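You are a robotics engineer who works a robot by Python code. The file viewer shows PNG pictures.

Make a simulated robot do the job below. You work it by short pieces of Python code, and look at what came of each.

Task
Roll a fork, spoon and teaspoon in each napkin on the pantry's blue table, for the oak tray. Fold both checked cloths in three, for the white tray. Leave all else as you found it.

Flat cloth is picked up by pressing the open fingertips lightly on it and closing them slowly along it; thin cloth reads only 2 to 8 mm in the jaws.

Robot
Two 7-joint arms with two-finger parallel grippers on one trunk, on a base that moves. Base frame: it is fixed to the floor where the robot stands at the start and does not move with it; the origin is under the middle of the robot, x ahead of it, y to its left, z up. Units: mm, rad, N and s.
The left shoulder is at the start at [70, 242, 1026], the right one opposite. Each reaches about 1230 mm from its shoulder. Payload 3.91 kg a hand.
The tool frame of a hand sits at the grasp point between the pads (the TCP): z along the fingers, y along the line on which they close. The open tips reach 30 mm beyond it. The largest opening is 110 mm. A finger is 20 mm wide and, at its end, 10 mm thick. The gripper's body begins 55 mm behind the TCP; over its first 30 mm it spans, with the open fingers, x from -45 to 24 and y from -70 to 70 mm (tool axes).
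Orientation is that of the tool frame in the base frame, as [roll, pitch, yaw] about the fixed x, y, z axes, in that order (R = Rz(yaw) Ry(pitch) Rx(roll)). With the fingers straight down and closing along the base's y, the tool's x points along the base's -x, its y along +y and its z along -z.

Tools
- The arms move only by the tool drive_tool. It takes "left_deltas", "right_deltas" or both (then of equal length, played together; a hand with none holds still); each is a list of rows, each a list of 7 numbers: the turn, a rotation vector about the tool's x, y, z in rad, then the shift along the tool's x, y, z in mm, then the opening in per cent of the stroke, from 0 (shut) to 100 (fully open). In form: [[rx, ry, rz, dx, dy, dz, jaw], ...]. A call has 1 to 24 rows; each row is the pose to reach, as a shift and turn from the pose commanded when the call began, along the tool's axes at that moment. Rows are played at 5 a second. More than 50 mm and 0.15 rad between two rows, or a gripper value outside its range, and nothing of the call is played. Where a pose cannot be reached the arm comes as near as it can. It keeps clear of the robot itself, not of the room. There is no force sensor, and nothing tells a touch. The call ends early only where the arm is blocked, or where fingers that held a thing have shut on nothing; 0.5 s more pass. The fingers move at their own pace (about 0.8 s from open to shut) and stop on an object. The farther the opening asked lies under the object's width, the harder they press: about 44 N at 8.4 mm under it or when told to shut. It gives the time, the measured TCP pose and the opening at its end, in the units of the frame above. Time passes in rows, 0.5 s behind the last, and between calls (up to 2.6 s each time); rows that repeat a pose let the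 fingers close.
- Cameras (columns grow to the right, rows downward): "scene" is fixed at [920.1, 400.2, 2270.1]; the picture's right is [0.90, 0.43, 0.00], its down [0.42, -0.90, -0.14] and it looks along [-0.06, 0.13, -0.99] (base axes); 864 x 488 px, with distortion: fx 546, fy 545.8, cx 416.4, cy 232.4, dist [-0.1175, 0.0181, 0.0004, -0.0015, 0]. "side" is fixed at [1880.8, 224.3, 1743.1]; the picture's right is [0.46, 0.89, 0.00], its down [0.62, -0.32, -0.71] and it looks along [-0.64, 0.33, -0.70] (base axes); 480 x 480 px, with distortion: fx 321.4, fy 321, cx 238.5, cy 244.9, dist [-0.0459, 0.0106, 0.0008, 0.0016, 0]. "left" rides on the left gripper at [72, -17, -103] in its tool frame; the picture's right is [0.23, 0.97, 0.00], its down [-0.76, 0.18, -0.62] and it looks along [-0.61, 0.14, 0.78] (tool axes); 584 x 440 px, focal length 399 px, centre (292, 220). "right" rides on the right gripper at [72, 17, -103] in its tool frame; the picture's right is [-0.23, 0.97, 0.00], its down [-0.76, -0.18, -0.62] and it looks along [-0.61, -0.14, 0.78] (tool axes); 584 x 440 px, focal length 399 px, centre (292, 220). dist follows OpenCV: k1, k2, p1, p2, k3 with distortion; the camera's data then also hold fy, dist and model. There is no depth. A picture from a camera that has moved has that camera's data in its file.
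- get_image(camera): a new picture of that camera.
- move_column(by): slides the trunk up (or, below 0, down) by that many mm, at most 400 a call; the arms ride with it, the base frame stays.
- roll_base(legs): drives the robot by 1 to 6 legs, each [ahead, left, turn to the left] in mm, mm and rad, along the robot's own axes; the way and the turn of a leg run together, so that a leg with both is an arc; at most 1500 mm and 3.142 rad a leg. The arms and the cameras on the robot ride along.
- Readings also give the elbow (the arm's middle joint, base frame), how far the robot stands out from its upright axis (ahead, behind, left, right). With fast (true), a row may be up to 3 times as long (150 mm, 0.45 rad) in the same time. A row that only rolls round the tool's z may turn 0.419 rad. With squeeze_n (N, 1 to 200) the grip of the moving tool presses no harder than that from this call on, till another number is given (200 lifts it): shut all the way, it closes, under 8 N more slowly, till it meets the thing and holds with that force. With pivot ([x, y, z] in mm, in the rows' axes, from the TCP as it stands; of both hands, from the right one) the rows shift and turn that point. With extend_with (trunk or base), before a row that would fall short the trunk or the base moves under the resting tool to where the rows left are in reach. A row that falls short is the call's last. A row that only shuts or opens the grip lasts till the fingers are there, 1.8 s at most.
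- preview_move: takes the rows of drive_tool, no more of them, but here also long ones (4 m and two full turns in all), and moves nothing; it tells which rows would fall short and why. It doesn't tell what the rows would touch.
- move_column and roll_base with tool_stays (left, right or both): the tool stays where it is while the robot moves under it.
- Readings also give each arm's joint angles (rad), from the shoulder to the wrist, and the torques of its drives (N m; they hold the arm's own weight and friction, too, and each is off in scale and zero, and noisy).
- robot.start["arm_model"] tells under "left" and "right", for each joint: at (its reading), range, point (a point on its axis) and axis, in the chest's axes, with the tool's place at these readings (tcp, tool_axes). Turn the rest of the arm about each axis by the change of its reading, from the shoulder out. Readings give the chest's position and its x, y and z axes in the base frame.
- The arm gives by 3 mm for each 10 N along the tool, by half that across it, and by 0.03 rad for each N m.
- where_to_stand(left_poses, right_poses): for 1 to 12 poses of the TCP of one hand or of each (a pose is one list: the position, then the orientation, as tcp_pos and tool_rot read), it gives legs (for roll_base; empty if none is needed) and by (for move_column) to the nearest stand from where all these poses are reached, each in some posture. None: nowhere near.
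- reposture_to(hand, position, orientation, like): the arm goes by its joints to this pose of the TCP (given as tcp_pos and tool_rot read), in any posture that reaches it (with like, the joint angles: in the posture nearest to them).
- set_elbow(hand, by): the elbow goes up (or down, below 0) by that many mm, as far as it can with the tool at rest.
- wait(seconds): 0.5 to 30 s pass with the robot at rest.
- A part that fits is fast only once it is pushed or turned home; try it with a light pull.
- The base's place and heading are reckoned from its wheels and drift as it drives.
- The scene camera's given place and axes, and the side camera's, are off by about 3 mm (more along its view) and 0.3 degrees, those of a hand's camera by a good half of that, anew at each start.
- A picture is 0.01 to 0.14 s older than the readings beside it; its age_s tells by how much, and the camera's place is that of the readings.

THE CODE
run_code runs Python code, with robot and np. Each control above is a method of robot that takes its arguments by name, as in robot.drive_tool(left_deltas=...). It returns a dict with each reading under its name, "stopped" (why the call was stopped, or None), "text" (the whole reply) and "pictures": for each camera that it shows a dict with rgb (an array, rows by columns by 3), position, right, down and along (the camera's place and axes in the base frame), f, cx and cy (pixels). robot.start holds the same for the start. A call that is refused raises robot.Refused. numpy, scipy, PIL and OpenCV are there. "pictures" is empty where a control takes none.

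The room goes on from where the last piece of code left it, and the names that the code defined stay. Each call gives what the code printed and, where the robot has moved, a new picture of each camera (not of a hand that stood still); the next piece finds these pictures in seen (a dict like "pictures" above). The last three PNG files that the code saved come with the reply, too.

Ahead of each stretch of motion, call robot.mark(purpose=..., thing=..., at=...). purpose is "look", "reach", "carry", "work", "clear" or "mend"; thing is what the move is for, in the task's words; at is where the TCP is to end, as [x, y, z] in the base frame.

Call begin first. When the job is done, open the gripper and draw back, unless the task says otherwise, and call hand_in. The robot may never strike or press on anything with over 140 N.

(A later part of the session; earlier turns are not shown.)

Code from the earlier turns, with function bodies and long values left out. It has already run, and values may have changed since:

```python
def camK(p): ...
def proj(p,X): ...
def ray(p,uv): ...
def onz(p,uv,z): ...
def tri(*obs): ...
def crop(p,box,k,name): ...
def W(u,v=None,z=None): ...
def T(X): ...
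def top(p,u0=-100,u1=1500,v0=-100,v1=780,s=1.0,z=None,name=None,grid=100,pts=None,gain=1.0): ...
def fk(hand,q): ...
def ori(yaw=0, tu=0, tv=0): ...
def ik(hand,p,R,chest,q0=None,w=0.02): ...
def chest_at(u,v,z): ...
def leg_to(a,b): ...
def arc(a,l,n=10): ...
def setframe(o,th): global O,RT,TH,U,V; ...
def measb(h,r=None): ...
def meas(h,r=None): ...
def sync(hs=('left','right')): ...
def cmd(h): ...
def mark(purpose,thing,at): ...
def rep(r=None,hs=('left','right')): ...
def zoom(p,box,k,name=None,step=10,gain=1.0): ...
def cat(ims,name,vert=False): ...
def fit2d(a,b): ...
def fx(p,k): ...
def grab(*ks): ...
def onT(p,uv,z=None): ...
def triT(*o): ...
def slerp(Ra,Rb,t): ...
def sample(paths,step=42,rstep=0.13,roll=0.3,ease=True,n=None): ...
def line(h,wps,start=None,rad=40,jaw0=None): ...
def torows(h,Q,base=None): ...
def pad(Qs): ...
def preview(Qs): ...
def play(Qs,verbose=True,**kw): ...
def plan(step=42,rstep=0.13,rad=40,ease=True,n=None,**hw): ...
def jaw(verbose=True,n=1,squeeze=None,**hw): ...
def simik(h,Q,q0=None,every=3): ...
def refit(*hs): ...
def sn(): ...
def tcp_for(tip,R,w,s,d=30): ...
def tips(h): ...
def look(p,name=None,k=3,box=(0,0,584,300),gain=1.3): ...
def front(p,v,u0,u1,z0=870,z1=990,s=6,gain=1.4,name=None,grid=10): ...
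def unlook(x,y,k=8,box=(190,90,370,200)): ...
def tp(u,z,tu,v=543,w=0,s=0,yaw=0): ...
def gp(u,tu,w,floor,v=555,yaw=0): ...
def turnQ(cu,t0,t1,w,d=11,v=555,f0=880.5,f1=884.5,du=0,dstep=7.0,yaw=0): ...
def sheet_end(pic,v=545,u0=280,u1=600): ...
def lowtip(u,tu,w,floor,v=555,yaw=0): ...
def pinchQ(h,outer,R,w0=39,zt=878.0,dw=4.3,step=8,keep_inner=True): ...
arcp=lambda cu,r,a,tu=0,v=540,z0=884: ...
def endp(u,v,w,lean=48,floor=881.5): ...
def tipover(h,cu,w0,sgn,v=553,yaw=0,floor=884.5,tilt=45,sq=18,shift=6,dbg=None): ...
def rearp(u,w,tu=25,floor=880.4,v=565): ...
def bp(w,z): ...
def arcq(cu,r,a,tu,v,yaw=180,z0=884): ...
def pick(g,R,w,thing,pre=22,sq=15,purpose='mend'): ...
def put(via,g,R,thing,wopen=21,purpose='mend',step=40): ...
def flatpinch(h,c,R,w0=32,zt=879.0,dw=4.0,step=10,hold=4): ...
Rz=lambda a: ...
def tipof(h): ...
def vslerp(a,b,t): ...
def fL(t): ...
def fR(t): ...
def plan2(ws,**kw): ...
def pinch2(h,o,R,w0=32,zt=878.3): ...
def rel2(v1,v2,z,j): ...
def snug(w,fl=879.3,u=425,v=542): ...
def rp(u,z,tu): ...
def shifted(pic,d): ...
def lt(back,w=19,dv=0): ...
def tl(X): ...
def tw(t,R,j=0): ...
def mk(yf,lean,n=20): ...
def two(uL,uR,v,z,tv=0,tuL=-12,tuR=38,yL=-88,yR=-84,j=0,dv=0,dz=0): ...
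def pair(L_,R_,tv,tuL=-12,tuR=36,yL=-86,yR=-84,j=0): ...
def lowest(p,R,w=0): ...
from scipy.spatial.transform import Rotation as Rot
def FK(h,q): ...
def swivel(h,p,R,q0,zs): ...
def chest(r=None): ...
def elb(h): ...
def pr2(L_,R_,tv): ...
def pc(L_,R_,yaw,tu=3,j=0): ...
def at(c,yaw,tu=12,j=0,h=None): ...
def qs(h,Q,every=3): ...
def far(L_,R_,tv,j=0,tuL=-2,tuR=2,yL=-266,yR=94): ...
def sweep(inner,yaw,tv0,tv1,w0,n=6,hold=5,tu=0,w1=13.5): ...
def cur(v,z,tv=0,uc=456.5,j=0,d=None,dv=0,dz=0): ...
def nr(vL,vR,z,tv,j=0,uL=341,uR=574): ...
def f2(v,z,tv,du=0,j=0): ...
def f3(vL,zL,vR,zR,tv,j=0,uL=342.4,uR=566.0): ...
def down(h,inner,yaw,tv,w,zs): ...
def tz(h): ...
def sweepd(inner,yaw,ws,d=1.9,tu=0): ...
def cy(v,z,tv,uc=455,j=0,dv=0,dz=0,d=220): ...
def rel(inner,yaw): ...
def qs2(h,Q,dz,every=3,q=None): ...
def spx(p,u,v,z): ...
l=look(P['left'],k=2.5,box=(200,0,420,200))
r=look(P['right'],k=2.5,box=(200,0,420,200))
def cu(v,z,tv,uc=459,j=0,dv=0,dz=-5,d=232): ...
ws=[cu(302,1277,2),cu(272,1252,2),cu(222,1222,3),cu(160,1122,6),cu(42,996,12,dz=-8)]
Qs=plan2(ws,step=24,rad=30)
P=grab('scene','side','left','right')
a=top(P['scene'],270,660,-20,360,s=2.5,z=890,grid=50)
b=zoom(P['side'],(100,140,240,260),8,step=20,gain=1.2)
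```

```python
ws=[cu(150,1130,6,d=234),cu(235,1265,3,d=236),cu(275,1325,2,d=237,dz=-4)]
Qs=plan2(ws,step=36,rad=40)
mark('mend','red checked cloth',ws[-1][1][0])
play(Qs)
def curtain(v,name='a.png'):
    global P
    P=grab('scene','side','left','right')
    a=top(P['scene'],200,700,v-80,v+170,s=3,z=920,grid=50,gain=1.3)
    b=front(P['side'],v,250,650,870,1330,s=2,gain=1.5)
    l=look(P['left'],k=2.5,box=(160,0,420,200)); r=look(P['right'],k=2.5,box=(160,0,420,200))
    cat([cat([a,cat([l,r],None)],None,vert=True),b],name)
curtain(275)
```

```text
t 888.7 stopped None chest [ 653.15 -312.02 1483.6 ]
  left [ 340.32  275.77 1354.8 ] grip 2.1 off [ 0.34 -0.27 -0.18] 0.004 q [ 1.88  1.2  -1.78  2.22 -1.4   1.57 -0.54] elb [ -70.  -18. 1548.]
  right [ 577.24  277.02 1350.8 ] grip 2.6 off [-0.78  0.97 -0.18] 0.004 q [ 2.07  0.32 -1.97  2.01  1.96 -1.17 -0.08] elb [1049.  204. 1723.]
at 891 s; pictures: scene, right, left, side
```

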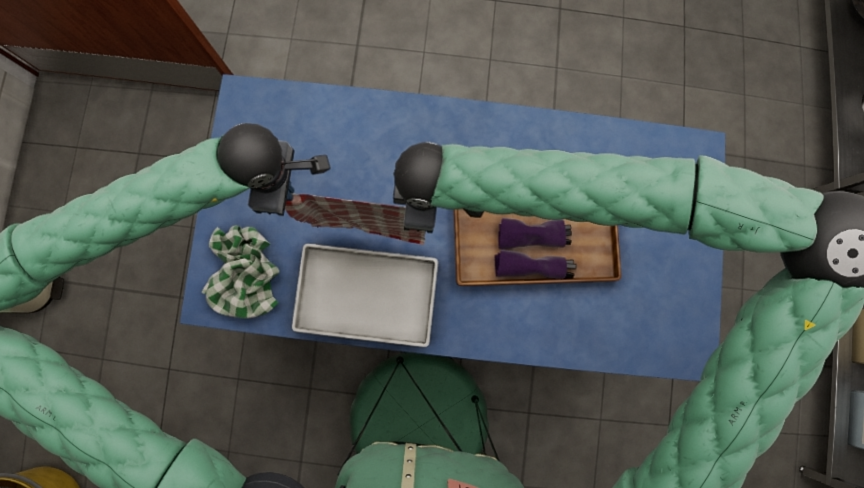

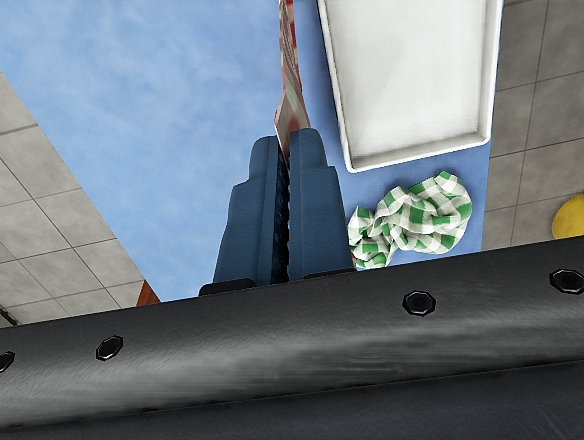

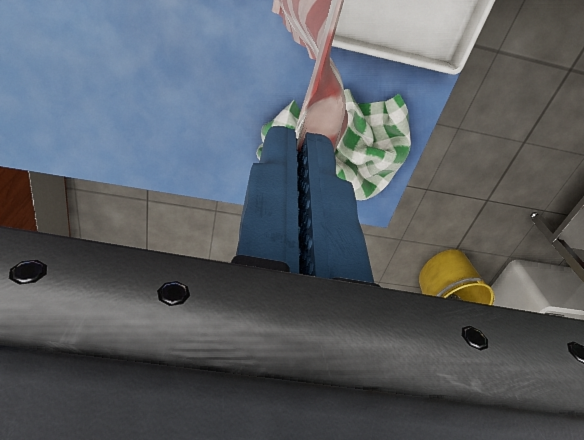

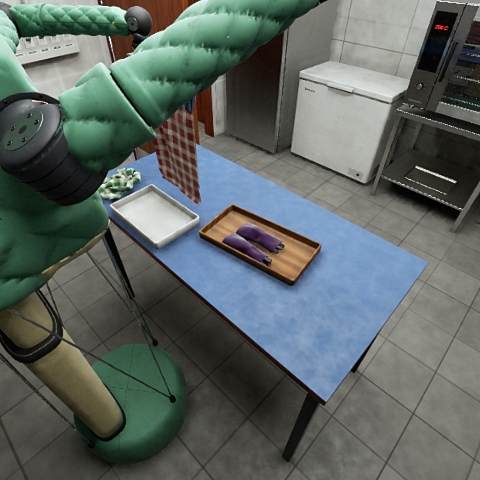

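View /workdir/runs/start0/a.png

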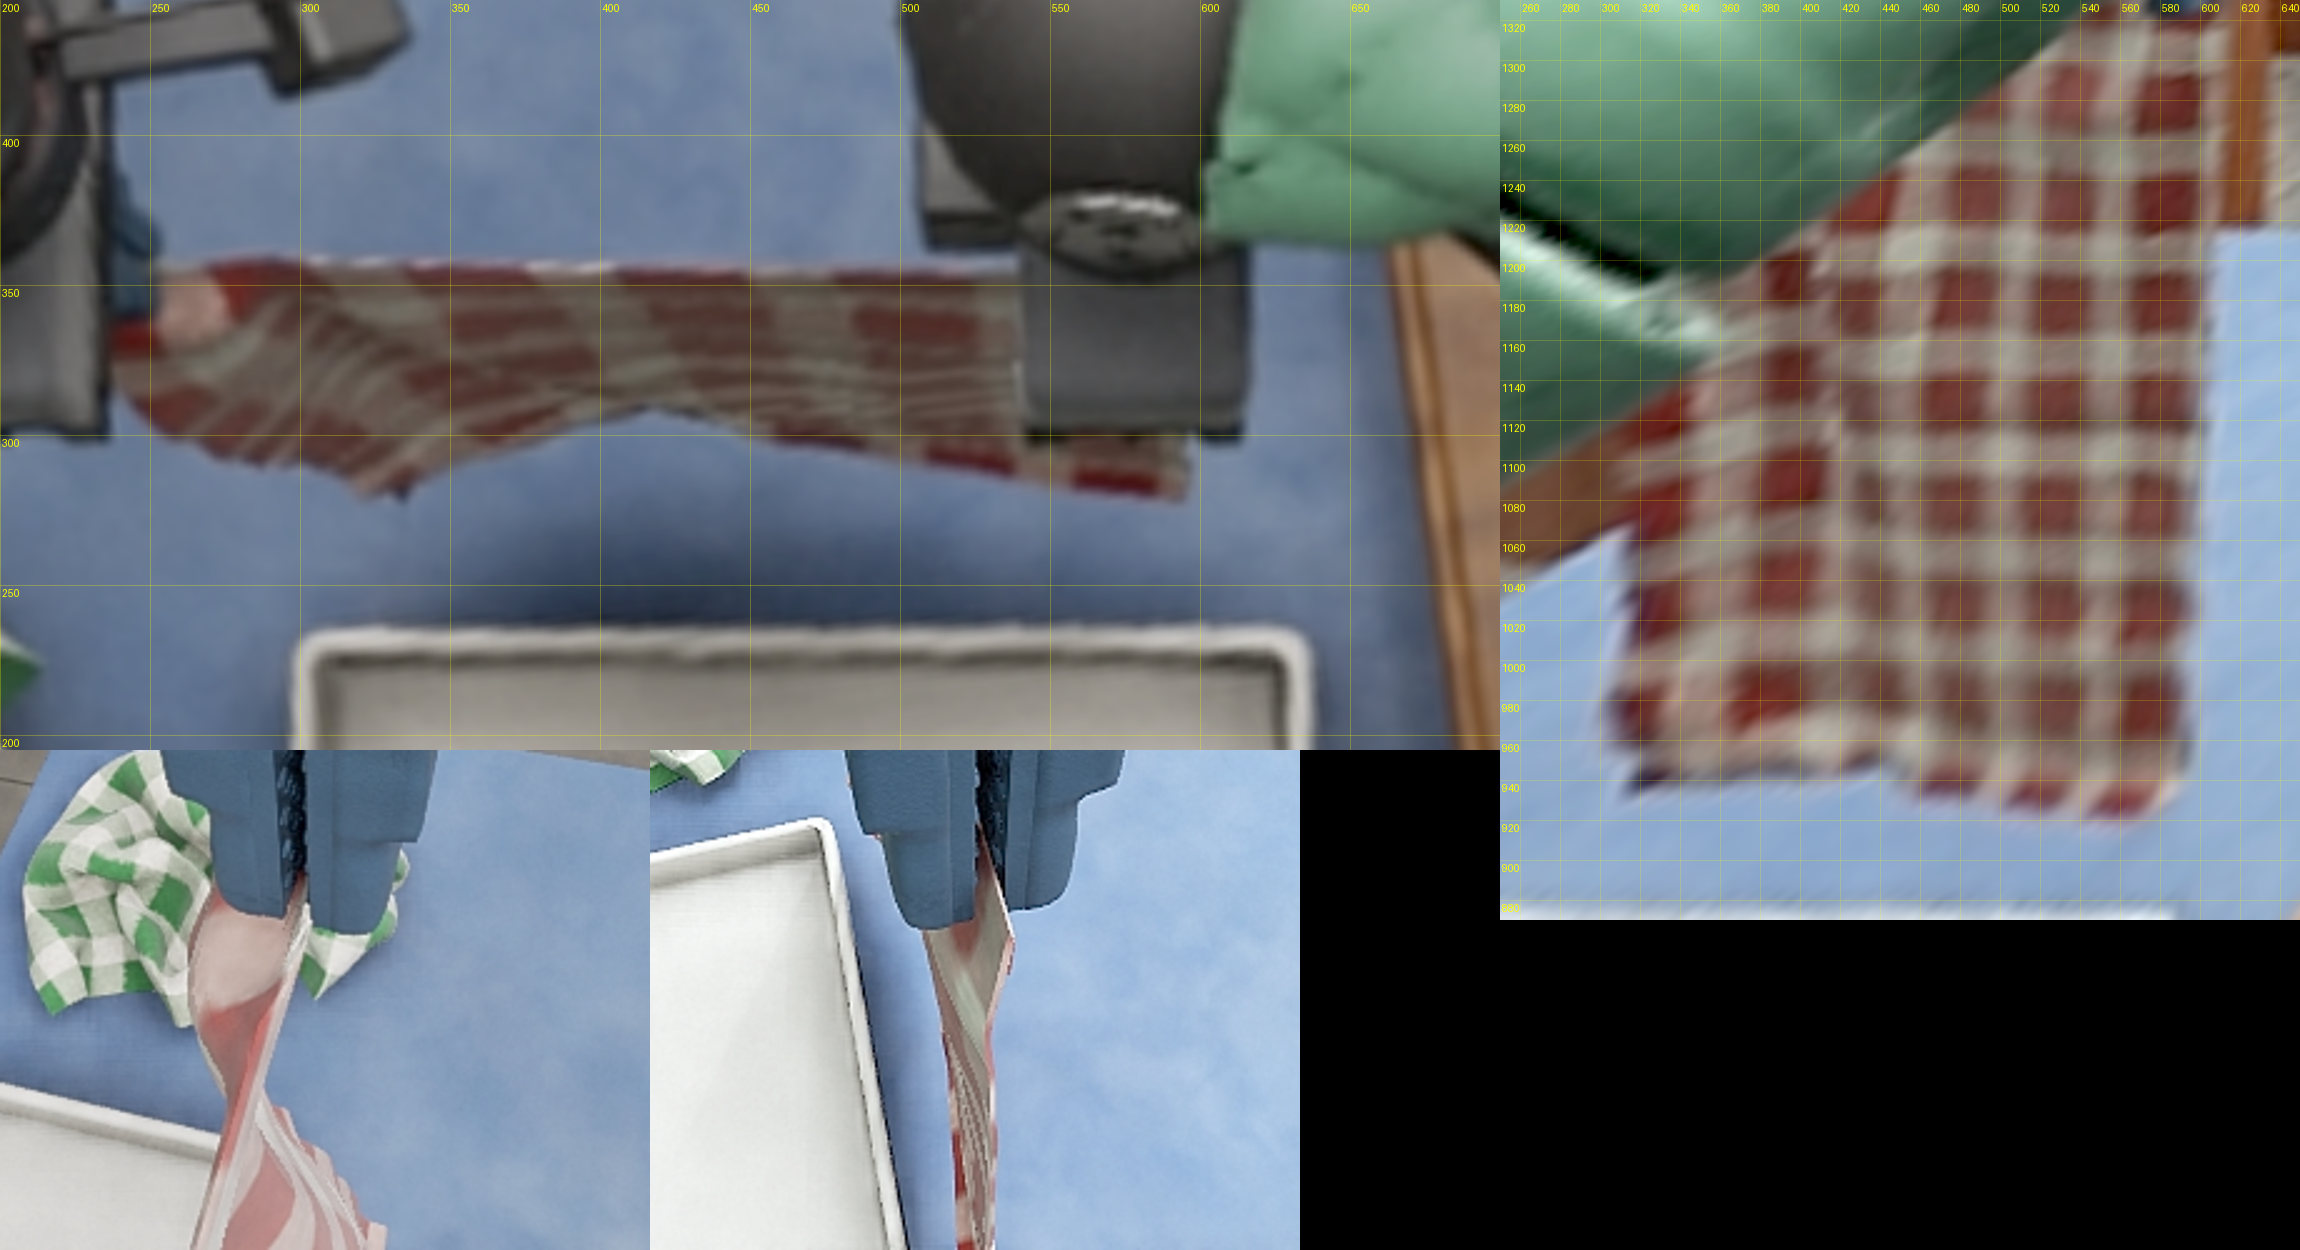

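```python
TUL=-20
def cu(v,z,tv,uc=459,j=0,dv=0,dz=-4,d=237,tuL=None): return far((uc-d/2,v,z),(uc+d/2,v+dv,z+dz),tv,j=j,yL=-270,yR=90,tuL=TUL if tuL is None else tuL,tuR=1)
Qs=plan2([cu(275,1325,2)],step=20,rstep=0.1)
play(Qs)
curtain(275)
```

```text
t 894.3 stopped None chest [ 652.11 -312.81 1483.7 ]
  left [ 331.62  276.78 1353.2 ] grip 2.1 off [1.38 0.8  0.03] 0.005 q [ 1.81  1.31 -1.72  2.19 -1.24  1.35 -0.7 ] elb [ -94.  -71. 1519.]
  right [ 577.35  276.44 1350.6 ] grip 2.6 off [-0.68  0.4  -0.38] 0.004 q [ 2.07  0.32 -1.97  2.01  1.96 -1.16 -0.08] elb [1051.  203. 1722.]
at 895 s; pictures: scene, left, side
```

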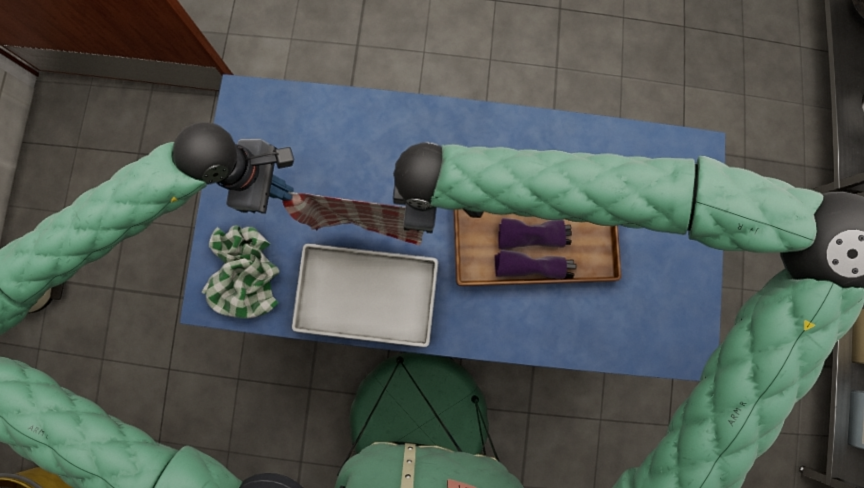

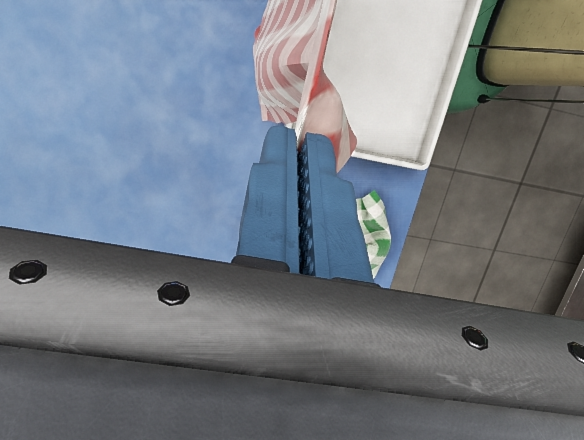

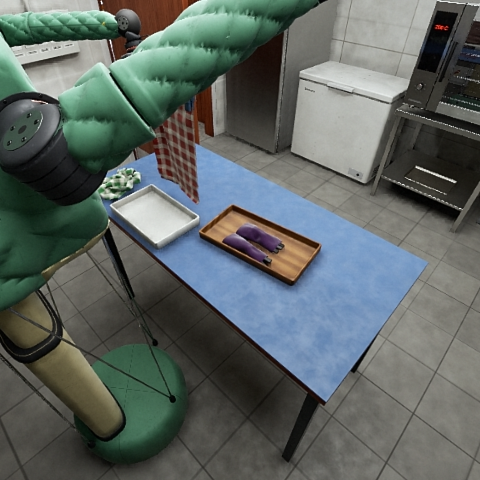

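View /workdir/runs/start0/a.png

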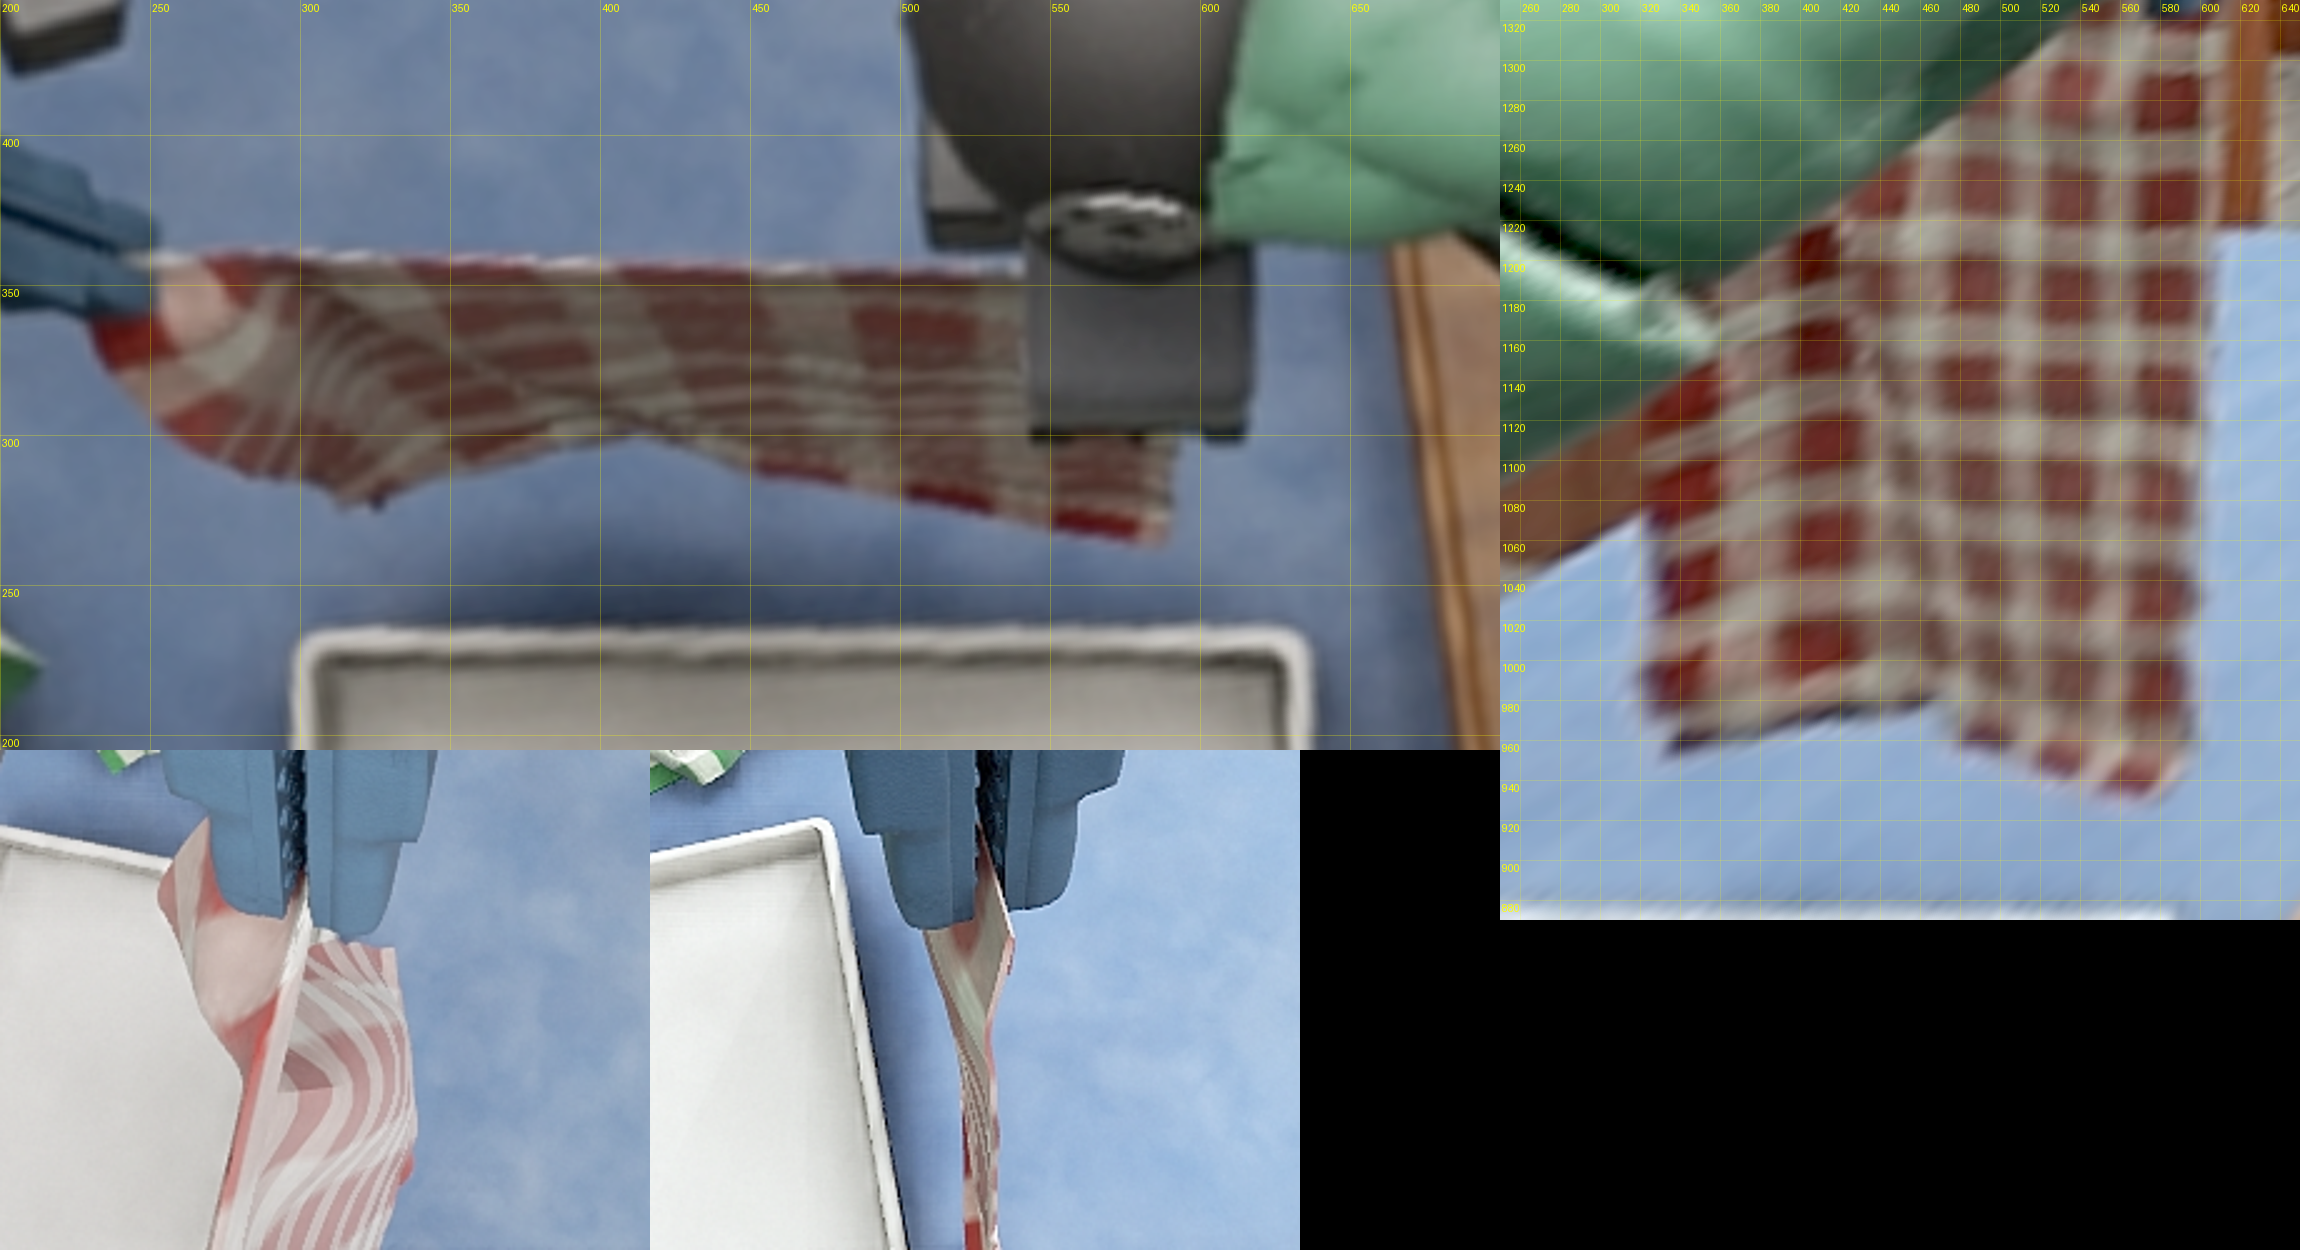

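```python
TUL=16
Qs=plan2([cu(275,1325,2,d=236.5)],step=20,rstep=0.13)
play(Qs)
curtain(275)
```

```text
t 896.7 stopped None chest [ 654.28 -311.27 1483.6 ]
  left [ 350.06  275.87 1353.7 ] grip 2.1 off [ 1.05 -0.14 -0.12] 0.003 q [ 1.91  1.07 -1.83  2.24 -1.51  1.77 -0.42] elb [ -36.   34. 1571.]
  right [ 577.9   276.77 1350.3 ] grip 2.6 off [ 0.12  0.72 -0.68] 0.004 q [ 2.07  0.32 -1.97  2.01  1.96 -1.16 -0.08] elb [1049.  204. 1723.]
at 897 s; pictures: scene, left, side
```

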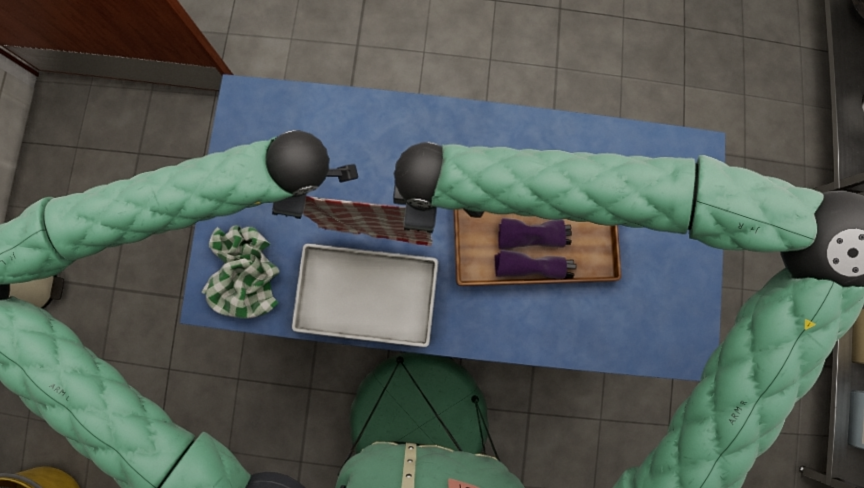

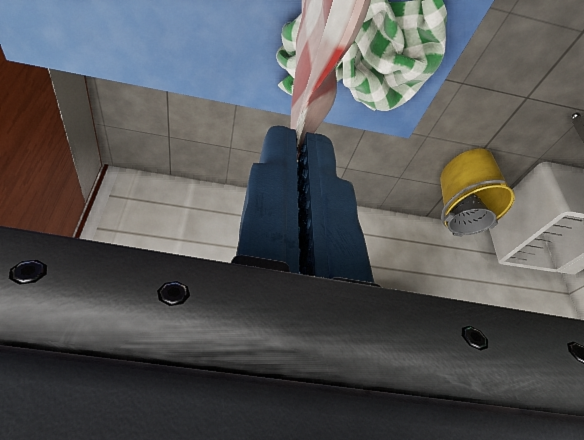

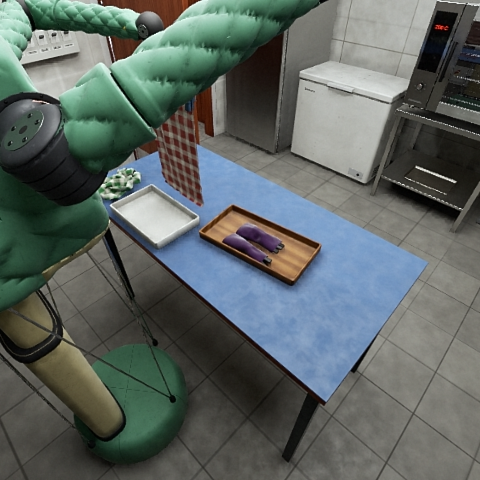

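View /workdir/runs/start0/a.png

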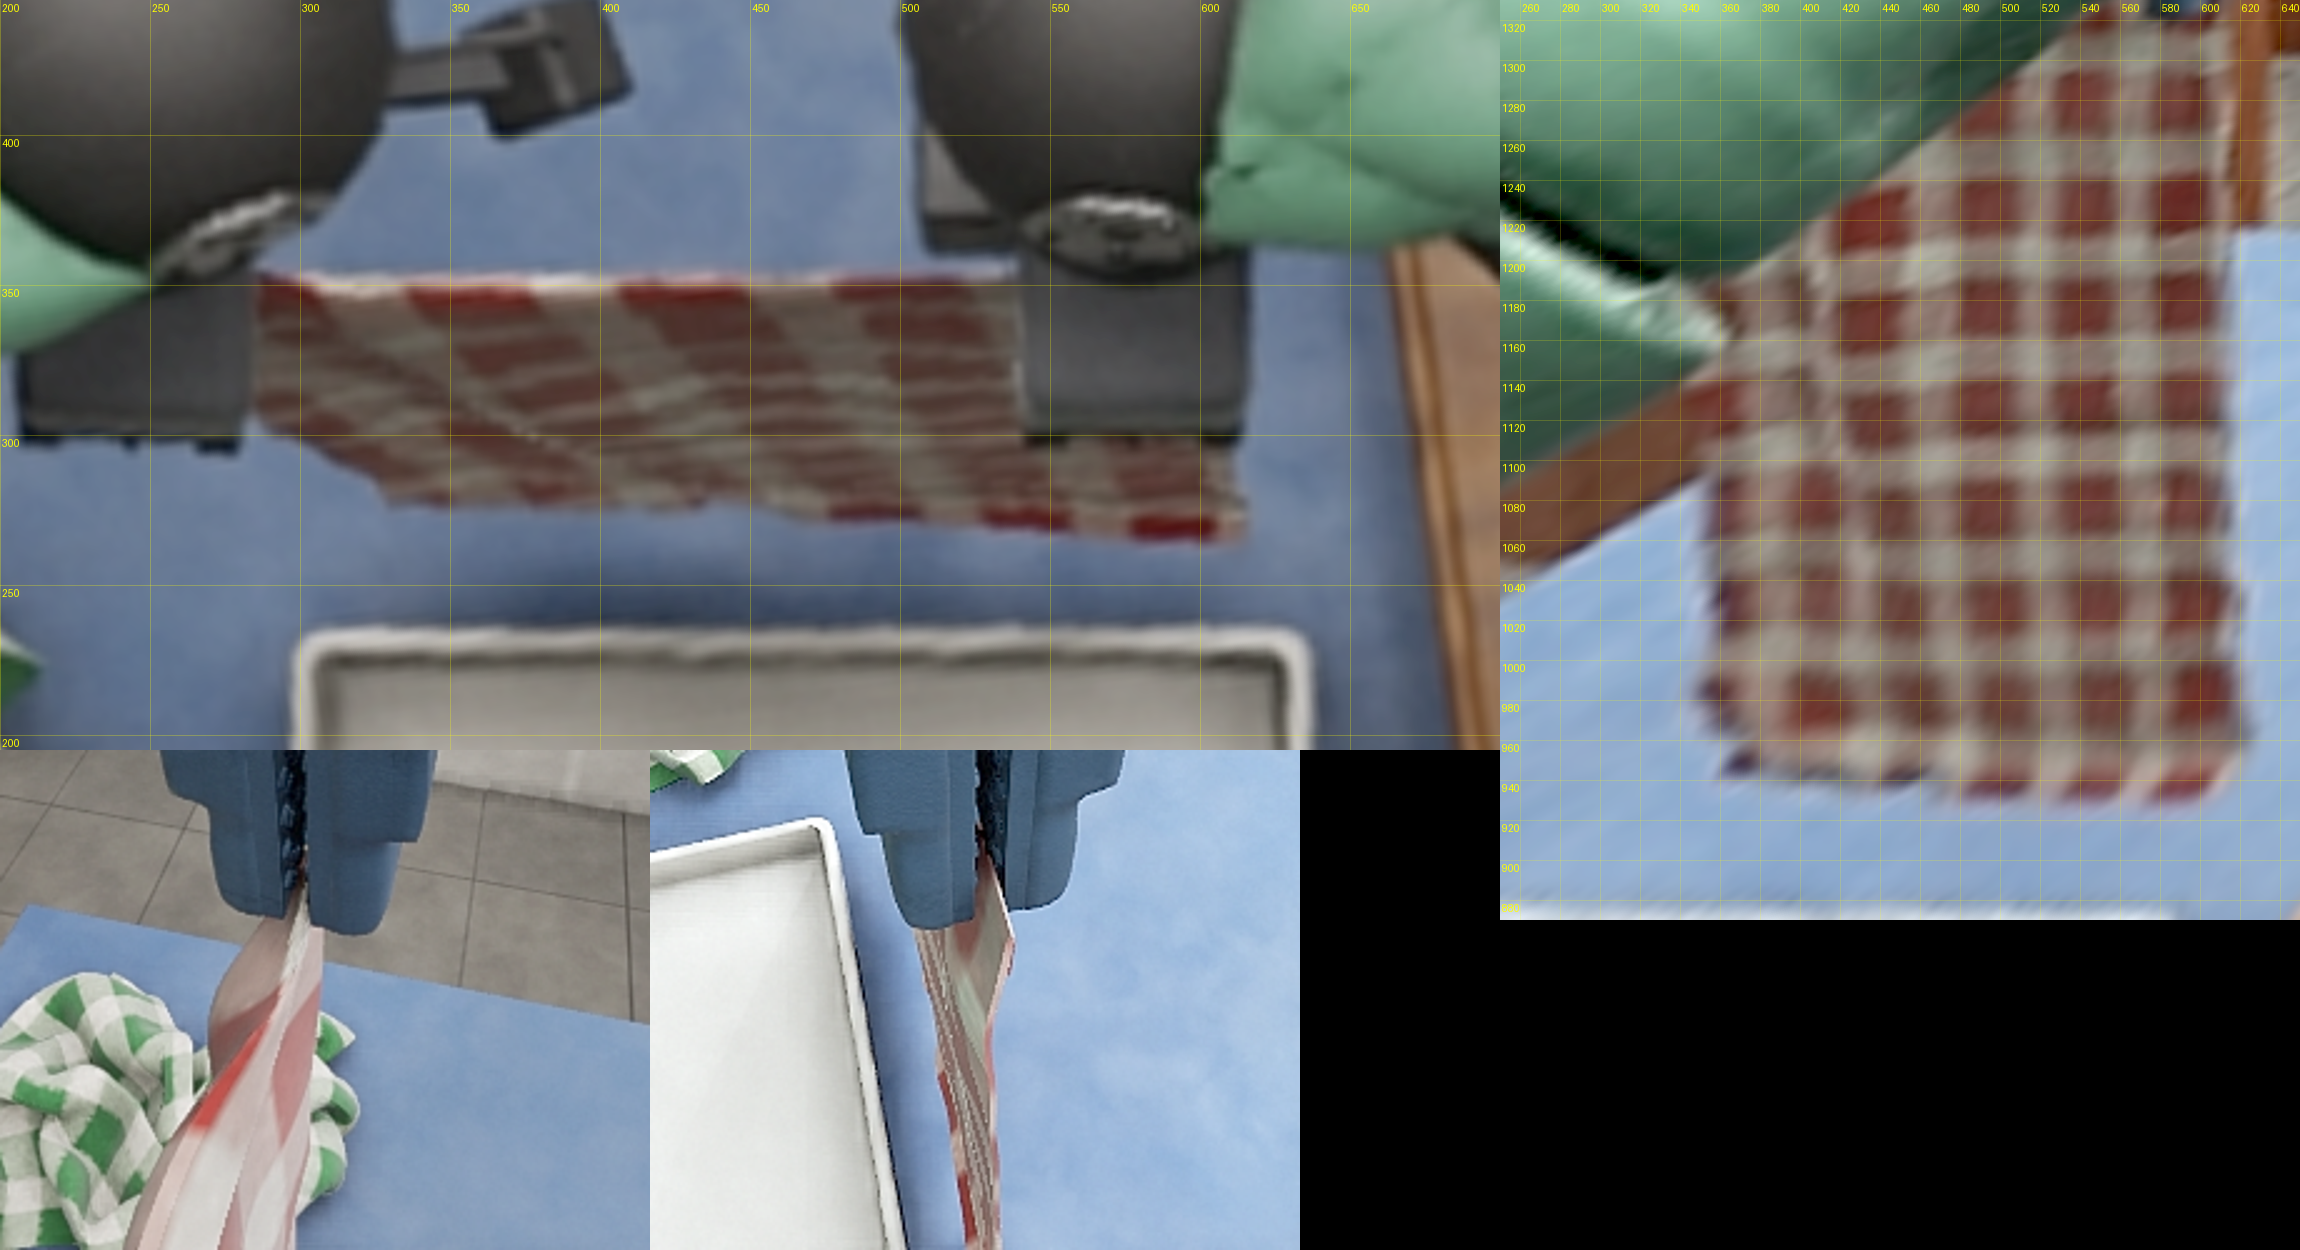

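```python
def cu(v,z,tv,uc=461,j=0,dv=0,dz=-8,d=236.5,tuL=None): return far((uc-d/2,v,z),(uc+d/2,v+dv,z+dz),tv,j=j,yL=-270,yR=90,tuL=TUL if tuL is None else tuL,tuR=1)
ws=[cu(312,1305,2),cu(290,1276,2),cu(256,1250,2),cu(212,1218,3),cu(163,1128,8),cu(58,997,22)]
Qs=plan2(ws,step=26,rad=25)
print(len(Qs['left'])); preview(Qs); qs('left',Qs['left'],6)
```

```text
18
every row is in reach
left 0 [ 341.  286. 1319.] [ 1.91  1.06 -1.87  2.2  -1.53  1.74 -0.45] 0.0 0.0 [ -32.   47. 1573.]
left 6 [ 343.  216. 1218.] [ 1.83  1.1  -1.99  2.34 -1.67  1.63 -0.33] 0.0 0.0 [ -45.   34. 1540.]
left 12 [ 343.  131. 1088.] [ 1.57  1.1  -2.05  2.37 -1.79  1.56 -0.28] 0.0 0.0 [ -46.   38. 1468.]
left 17 [343.  58. 997.] [ 1.34  1.08 -2.05  2.33 -1.84  1.53 -0.28] 0.0 0.0 [ -40.   37. 1403.]
at 897 s; pictures: scene, side
```

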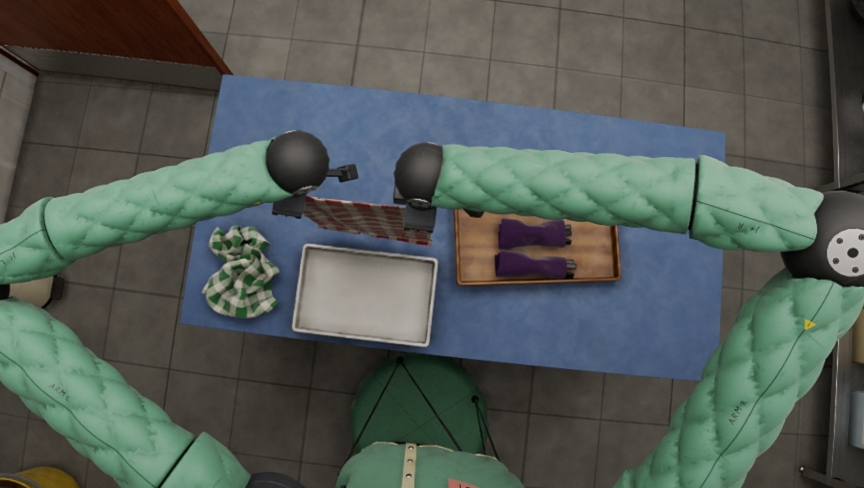

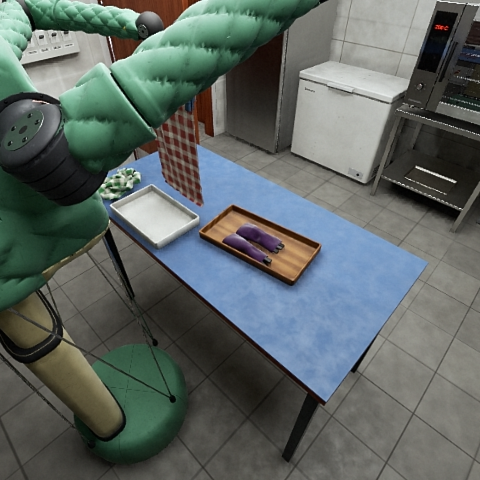

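```python
print(ori(-270,16,22)[:,1], ori(-270,0,22)[:,2])
def o2(yaw,tu,tv): return Rot.from_euler('x',-tv,degrees=True).as_matrix()@ori(yaw,tu,0)
print(o2(-270,16,22)[:,1], o2(-270,0,22)[:,2])
def far(L_,R_,tv,j=0,tuL=-1,tuR=1,yL=-270,yR=90):
    RL=o2(yL,tuL,tv); RR=o2(yR,tuR,tv)
    return (tcp_for(L_,RL,0,0),RL,j),(tcp_for(R_,RR,0,0),RR,j)
ws=[cu(312,1305,2),cu(290,1276,2),cu(256,1250,2),cu(212,1218,3),cu(163,1128,8),cu(58,997,22)]
Qs=plan2(ws,step=26,rad=25)
mark('work','red checked cloth',ws[-1][1][0])
play(Qs)
P=grab('scene','side','left','right')
a=top(P['scene'],270,660,-20,360,s=2.5,z=890,grid=50)
b=zoom(P['side'],(100,140,240,260),8,step=20,gain=1.2)
cat([a,b],'a.png')
```

```text
[ 0.   -0.93  0.37] [ 0.   -0.37 -0.93]
[ 0.   -0.93  0.37] [ 0.   -0.37 -0.93]
t 901.4 stopped None chest [ 652.84 -312.55 1484.3 ]
  left [ 351.11   68.69 1023.4 ] grip 2.1 off [ 0.09 -0.11 -0.34] 0.001 q [ 1.43  1.06 -2.15  2.34 -1.83  1.49 -0.25] elb [ -33.   46. 1423.]
  right [ 579.62   69.98 1016.3 ] grip 2.6 off [-0.15  0.75 -0.51] 0.003 q [ 1.61  0.16 -2.25  2.11  1.66 -0.84  0.18] elb [ 969.  277. 1485.]
at 901 s; pictures: scene, right, left, side
```

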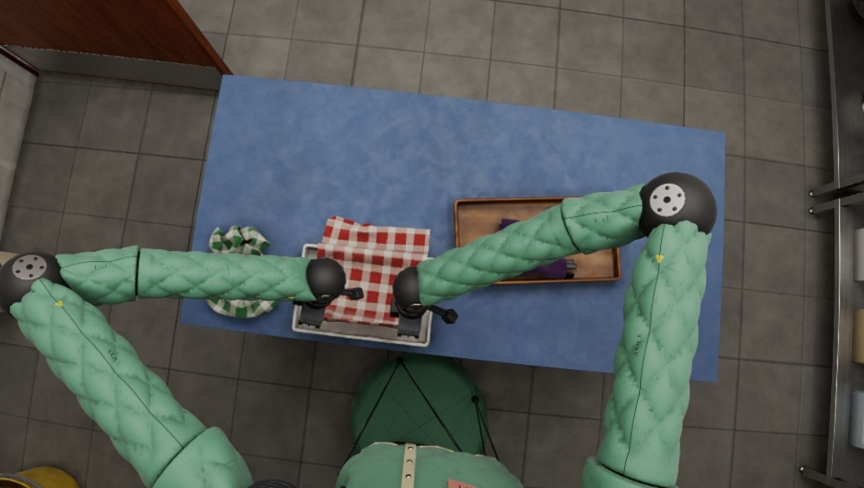

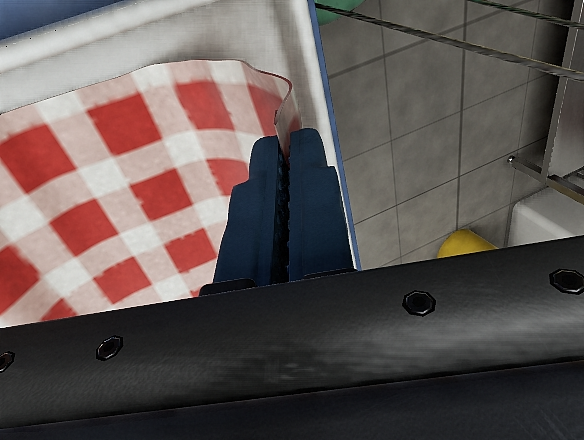

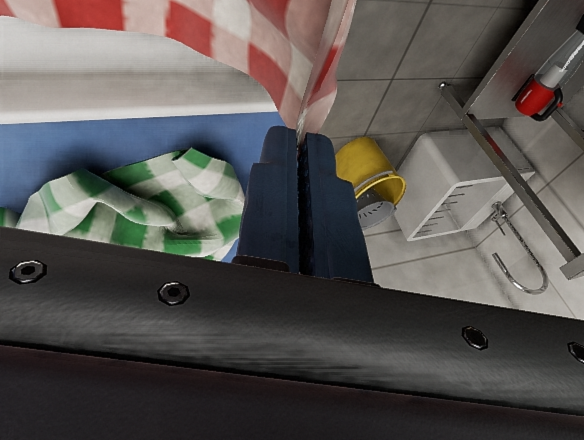

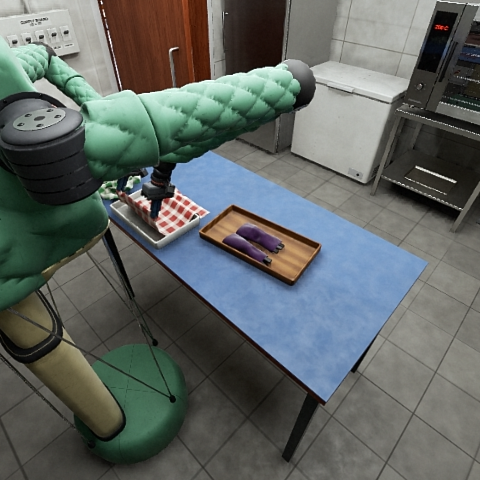

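View /workdir/runs/start0/a.png

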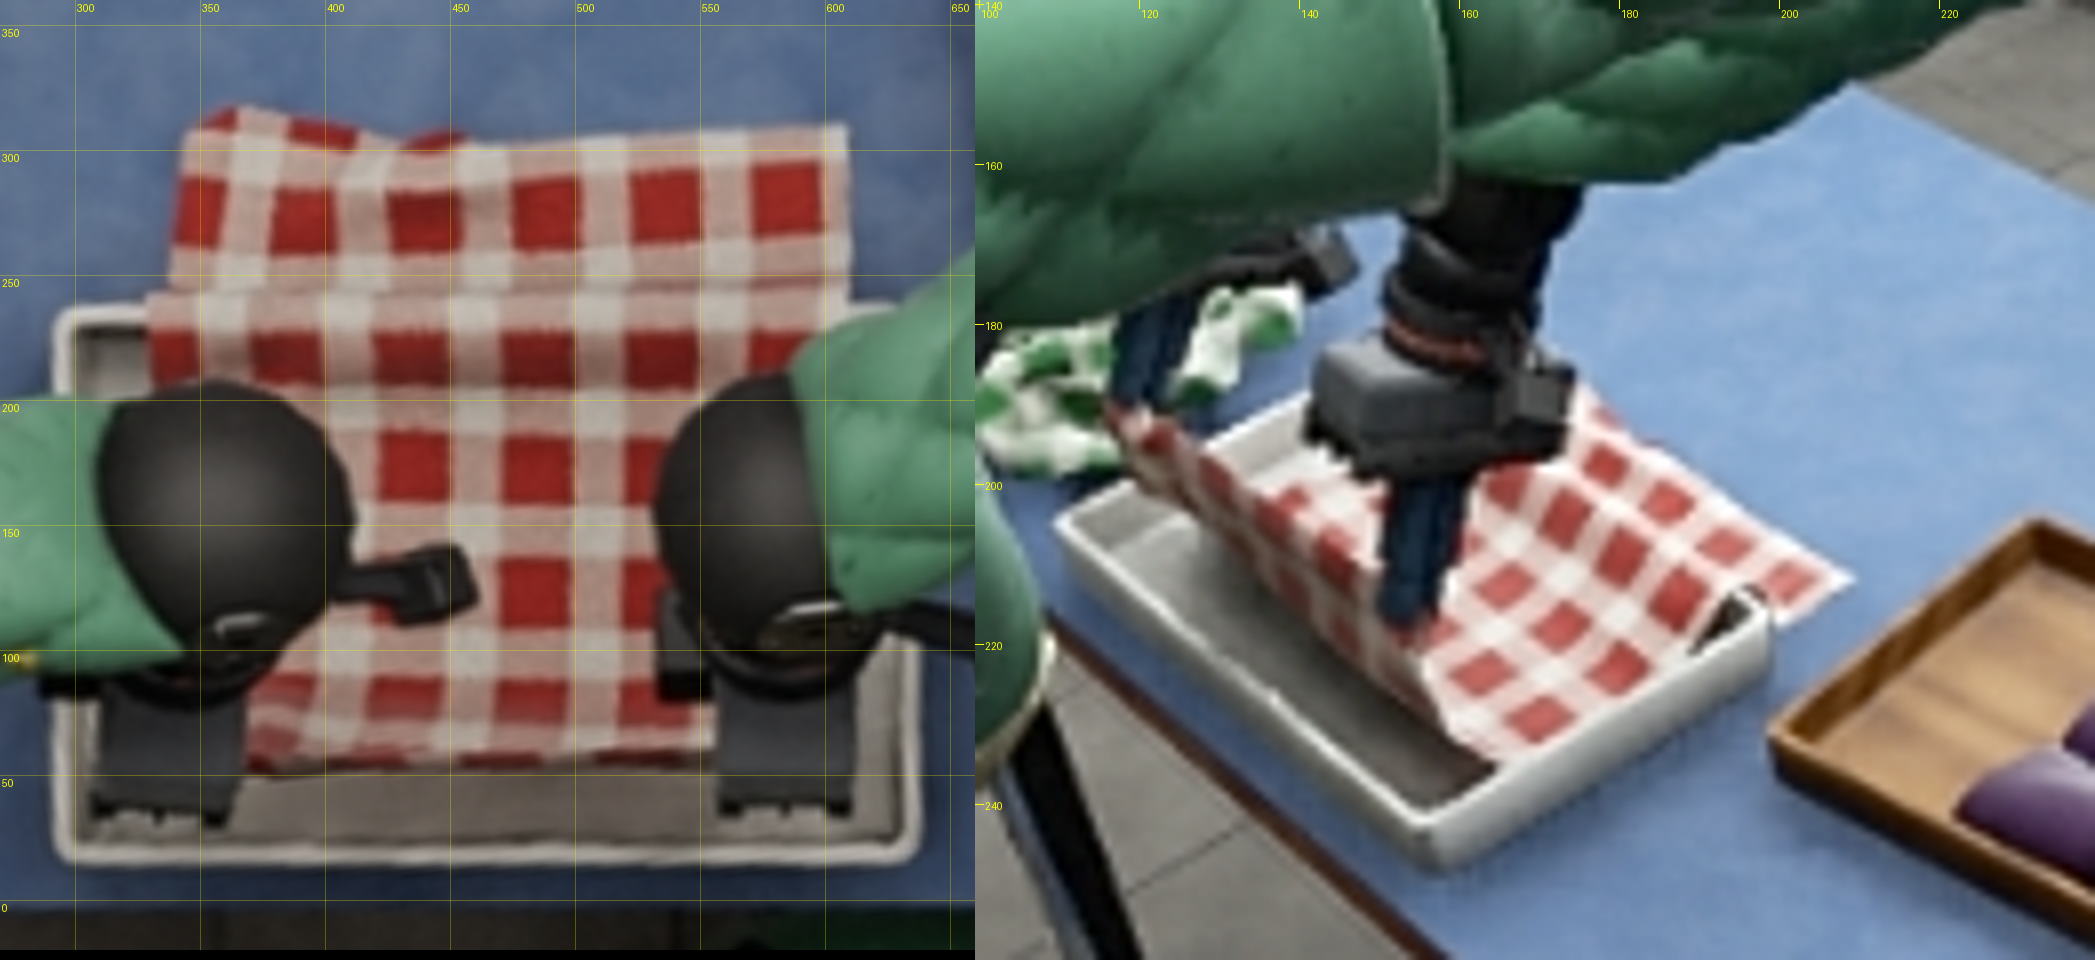

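```python
ws=[cu(25,988,32),cu(2,982,38)]
Qs=plan2(ws,step=14,rstep=0.1,rad=20)
print(len(Qs['left'])); preview(Qs); qs('left',Qs['left'],6); qs('right',Qs['right'],6)
play(Qs)
P=grab('scene','side','left','right')
a=top(P['scene'],270,660,-20,360,s=2.5,z=890,grid=50)
b=zoom(P['side'],(100,140,240,260),8,step=20,gain=1.2)
cat([a,b],'a.png')
```

```text
5
every row is in reach
left 0 [343.  51. 995.] [ 1.39  1.06 -2.12  2.32 -1.8   1.5  -0.28] 0.0 0.0 [ -34.   49. 1414.]
left 4 [343.   2. 982.] [ 1.27  1.05 -2.06  2.27 -1.64  1.57 -0.36] 0.0 0.0 [ -31.   43. 1380.]
right 0 [579.  51. 987.] [ 1.56  0.18 -2.21  2.09  1.7  -0.89  0.14] 0.0 0.0 [ 981.  280. 1457.]
right 4 [579.   2. 974.] [ 1.36  0.27 -2.09  2.04  1.82 -1.04  0.01] 0.0 0.0 [1023.  257. 1355.]
t 902.9 stopped None chest [ 652.96 -312.81 1485.1 ]
  left [ 351.04   19.93 1004.2 ] grip 2.1 off [ 0.02  0.18 -0.52] 0.002 q [ 1.36  1.02 -2.18  2.29 -1.63  1.51 -0.35] elb [ -23.   57. 1402.]
  right [579.21  20.6  996.9 ] grip 2.6 off [-0.57  0.14 -0.74] 0.002 q [ 1.47  0.2  -2.21  2.06  1.91 -0.9  -0.03] elb [ 991.  269. 1410.]
at 903 s; pictures: scene, right, left, side
```

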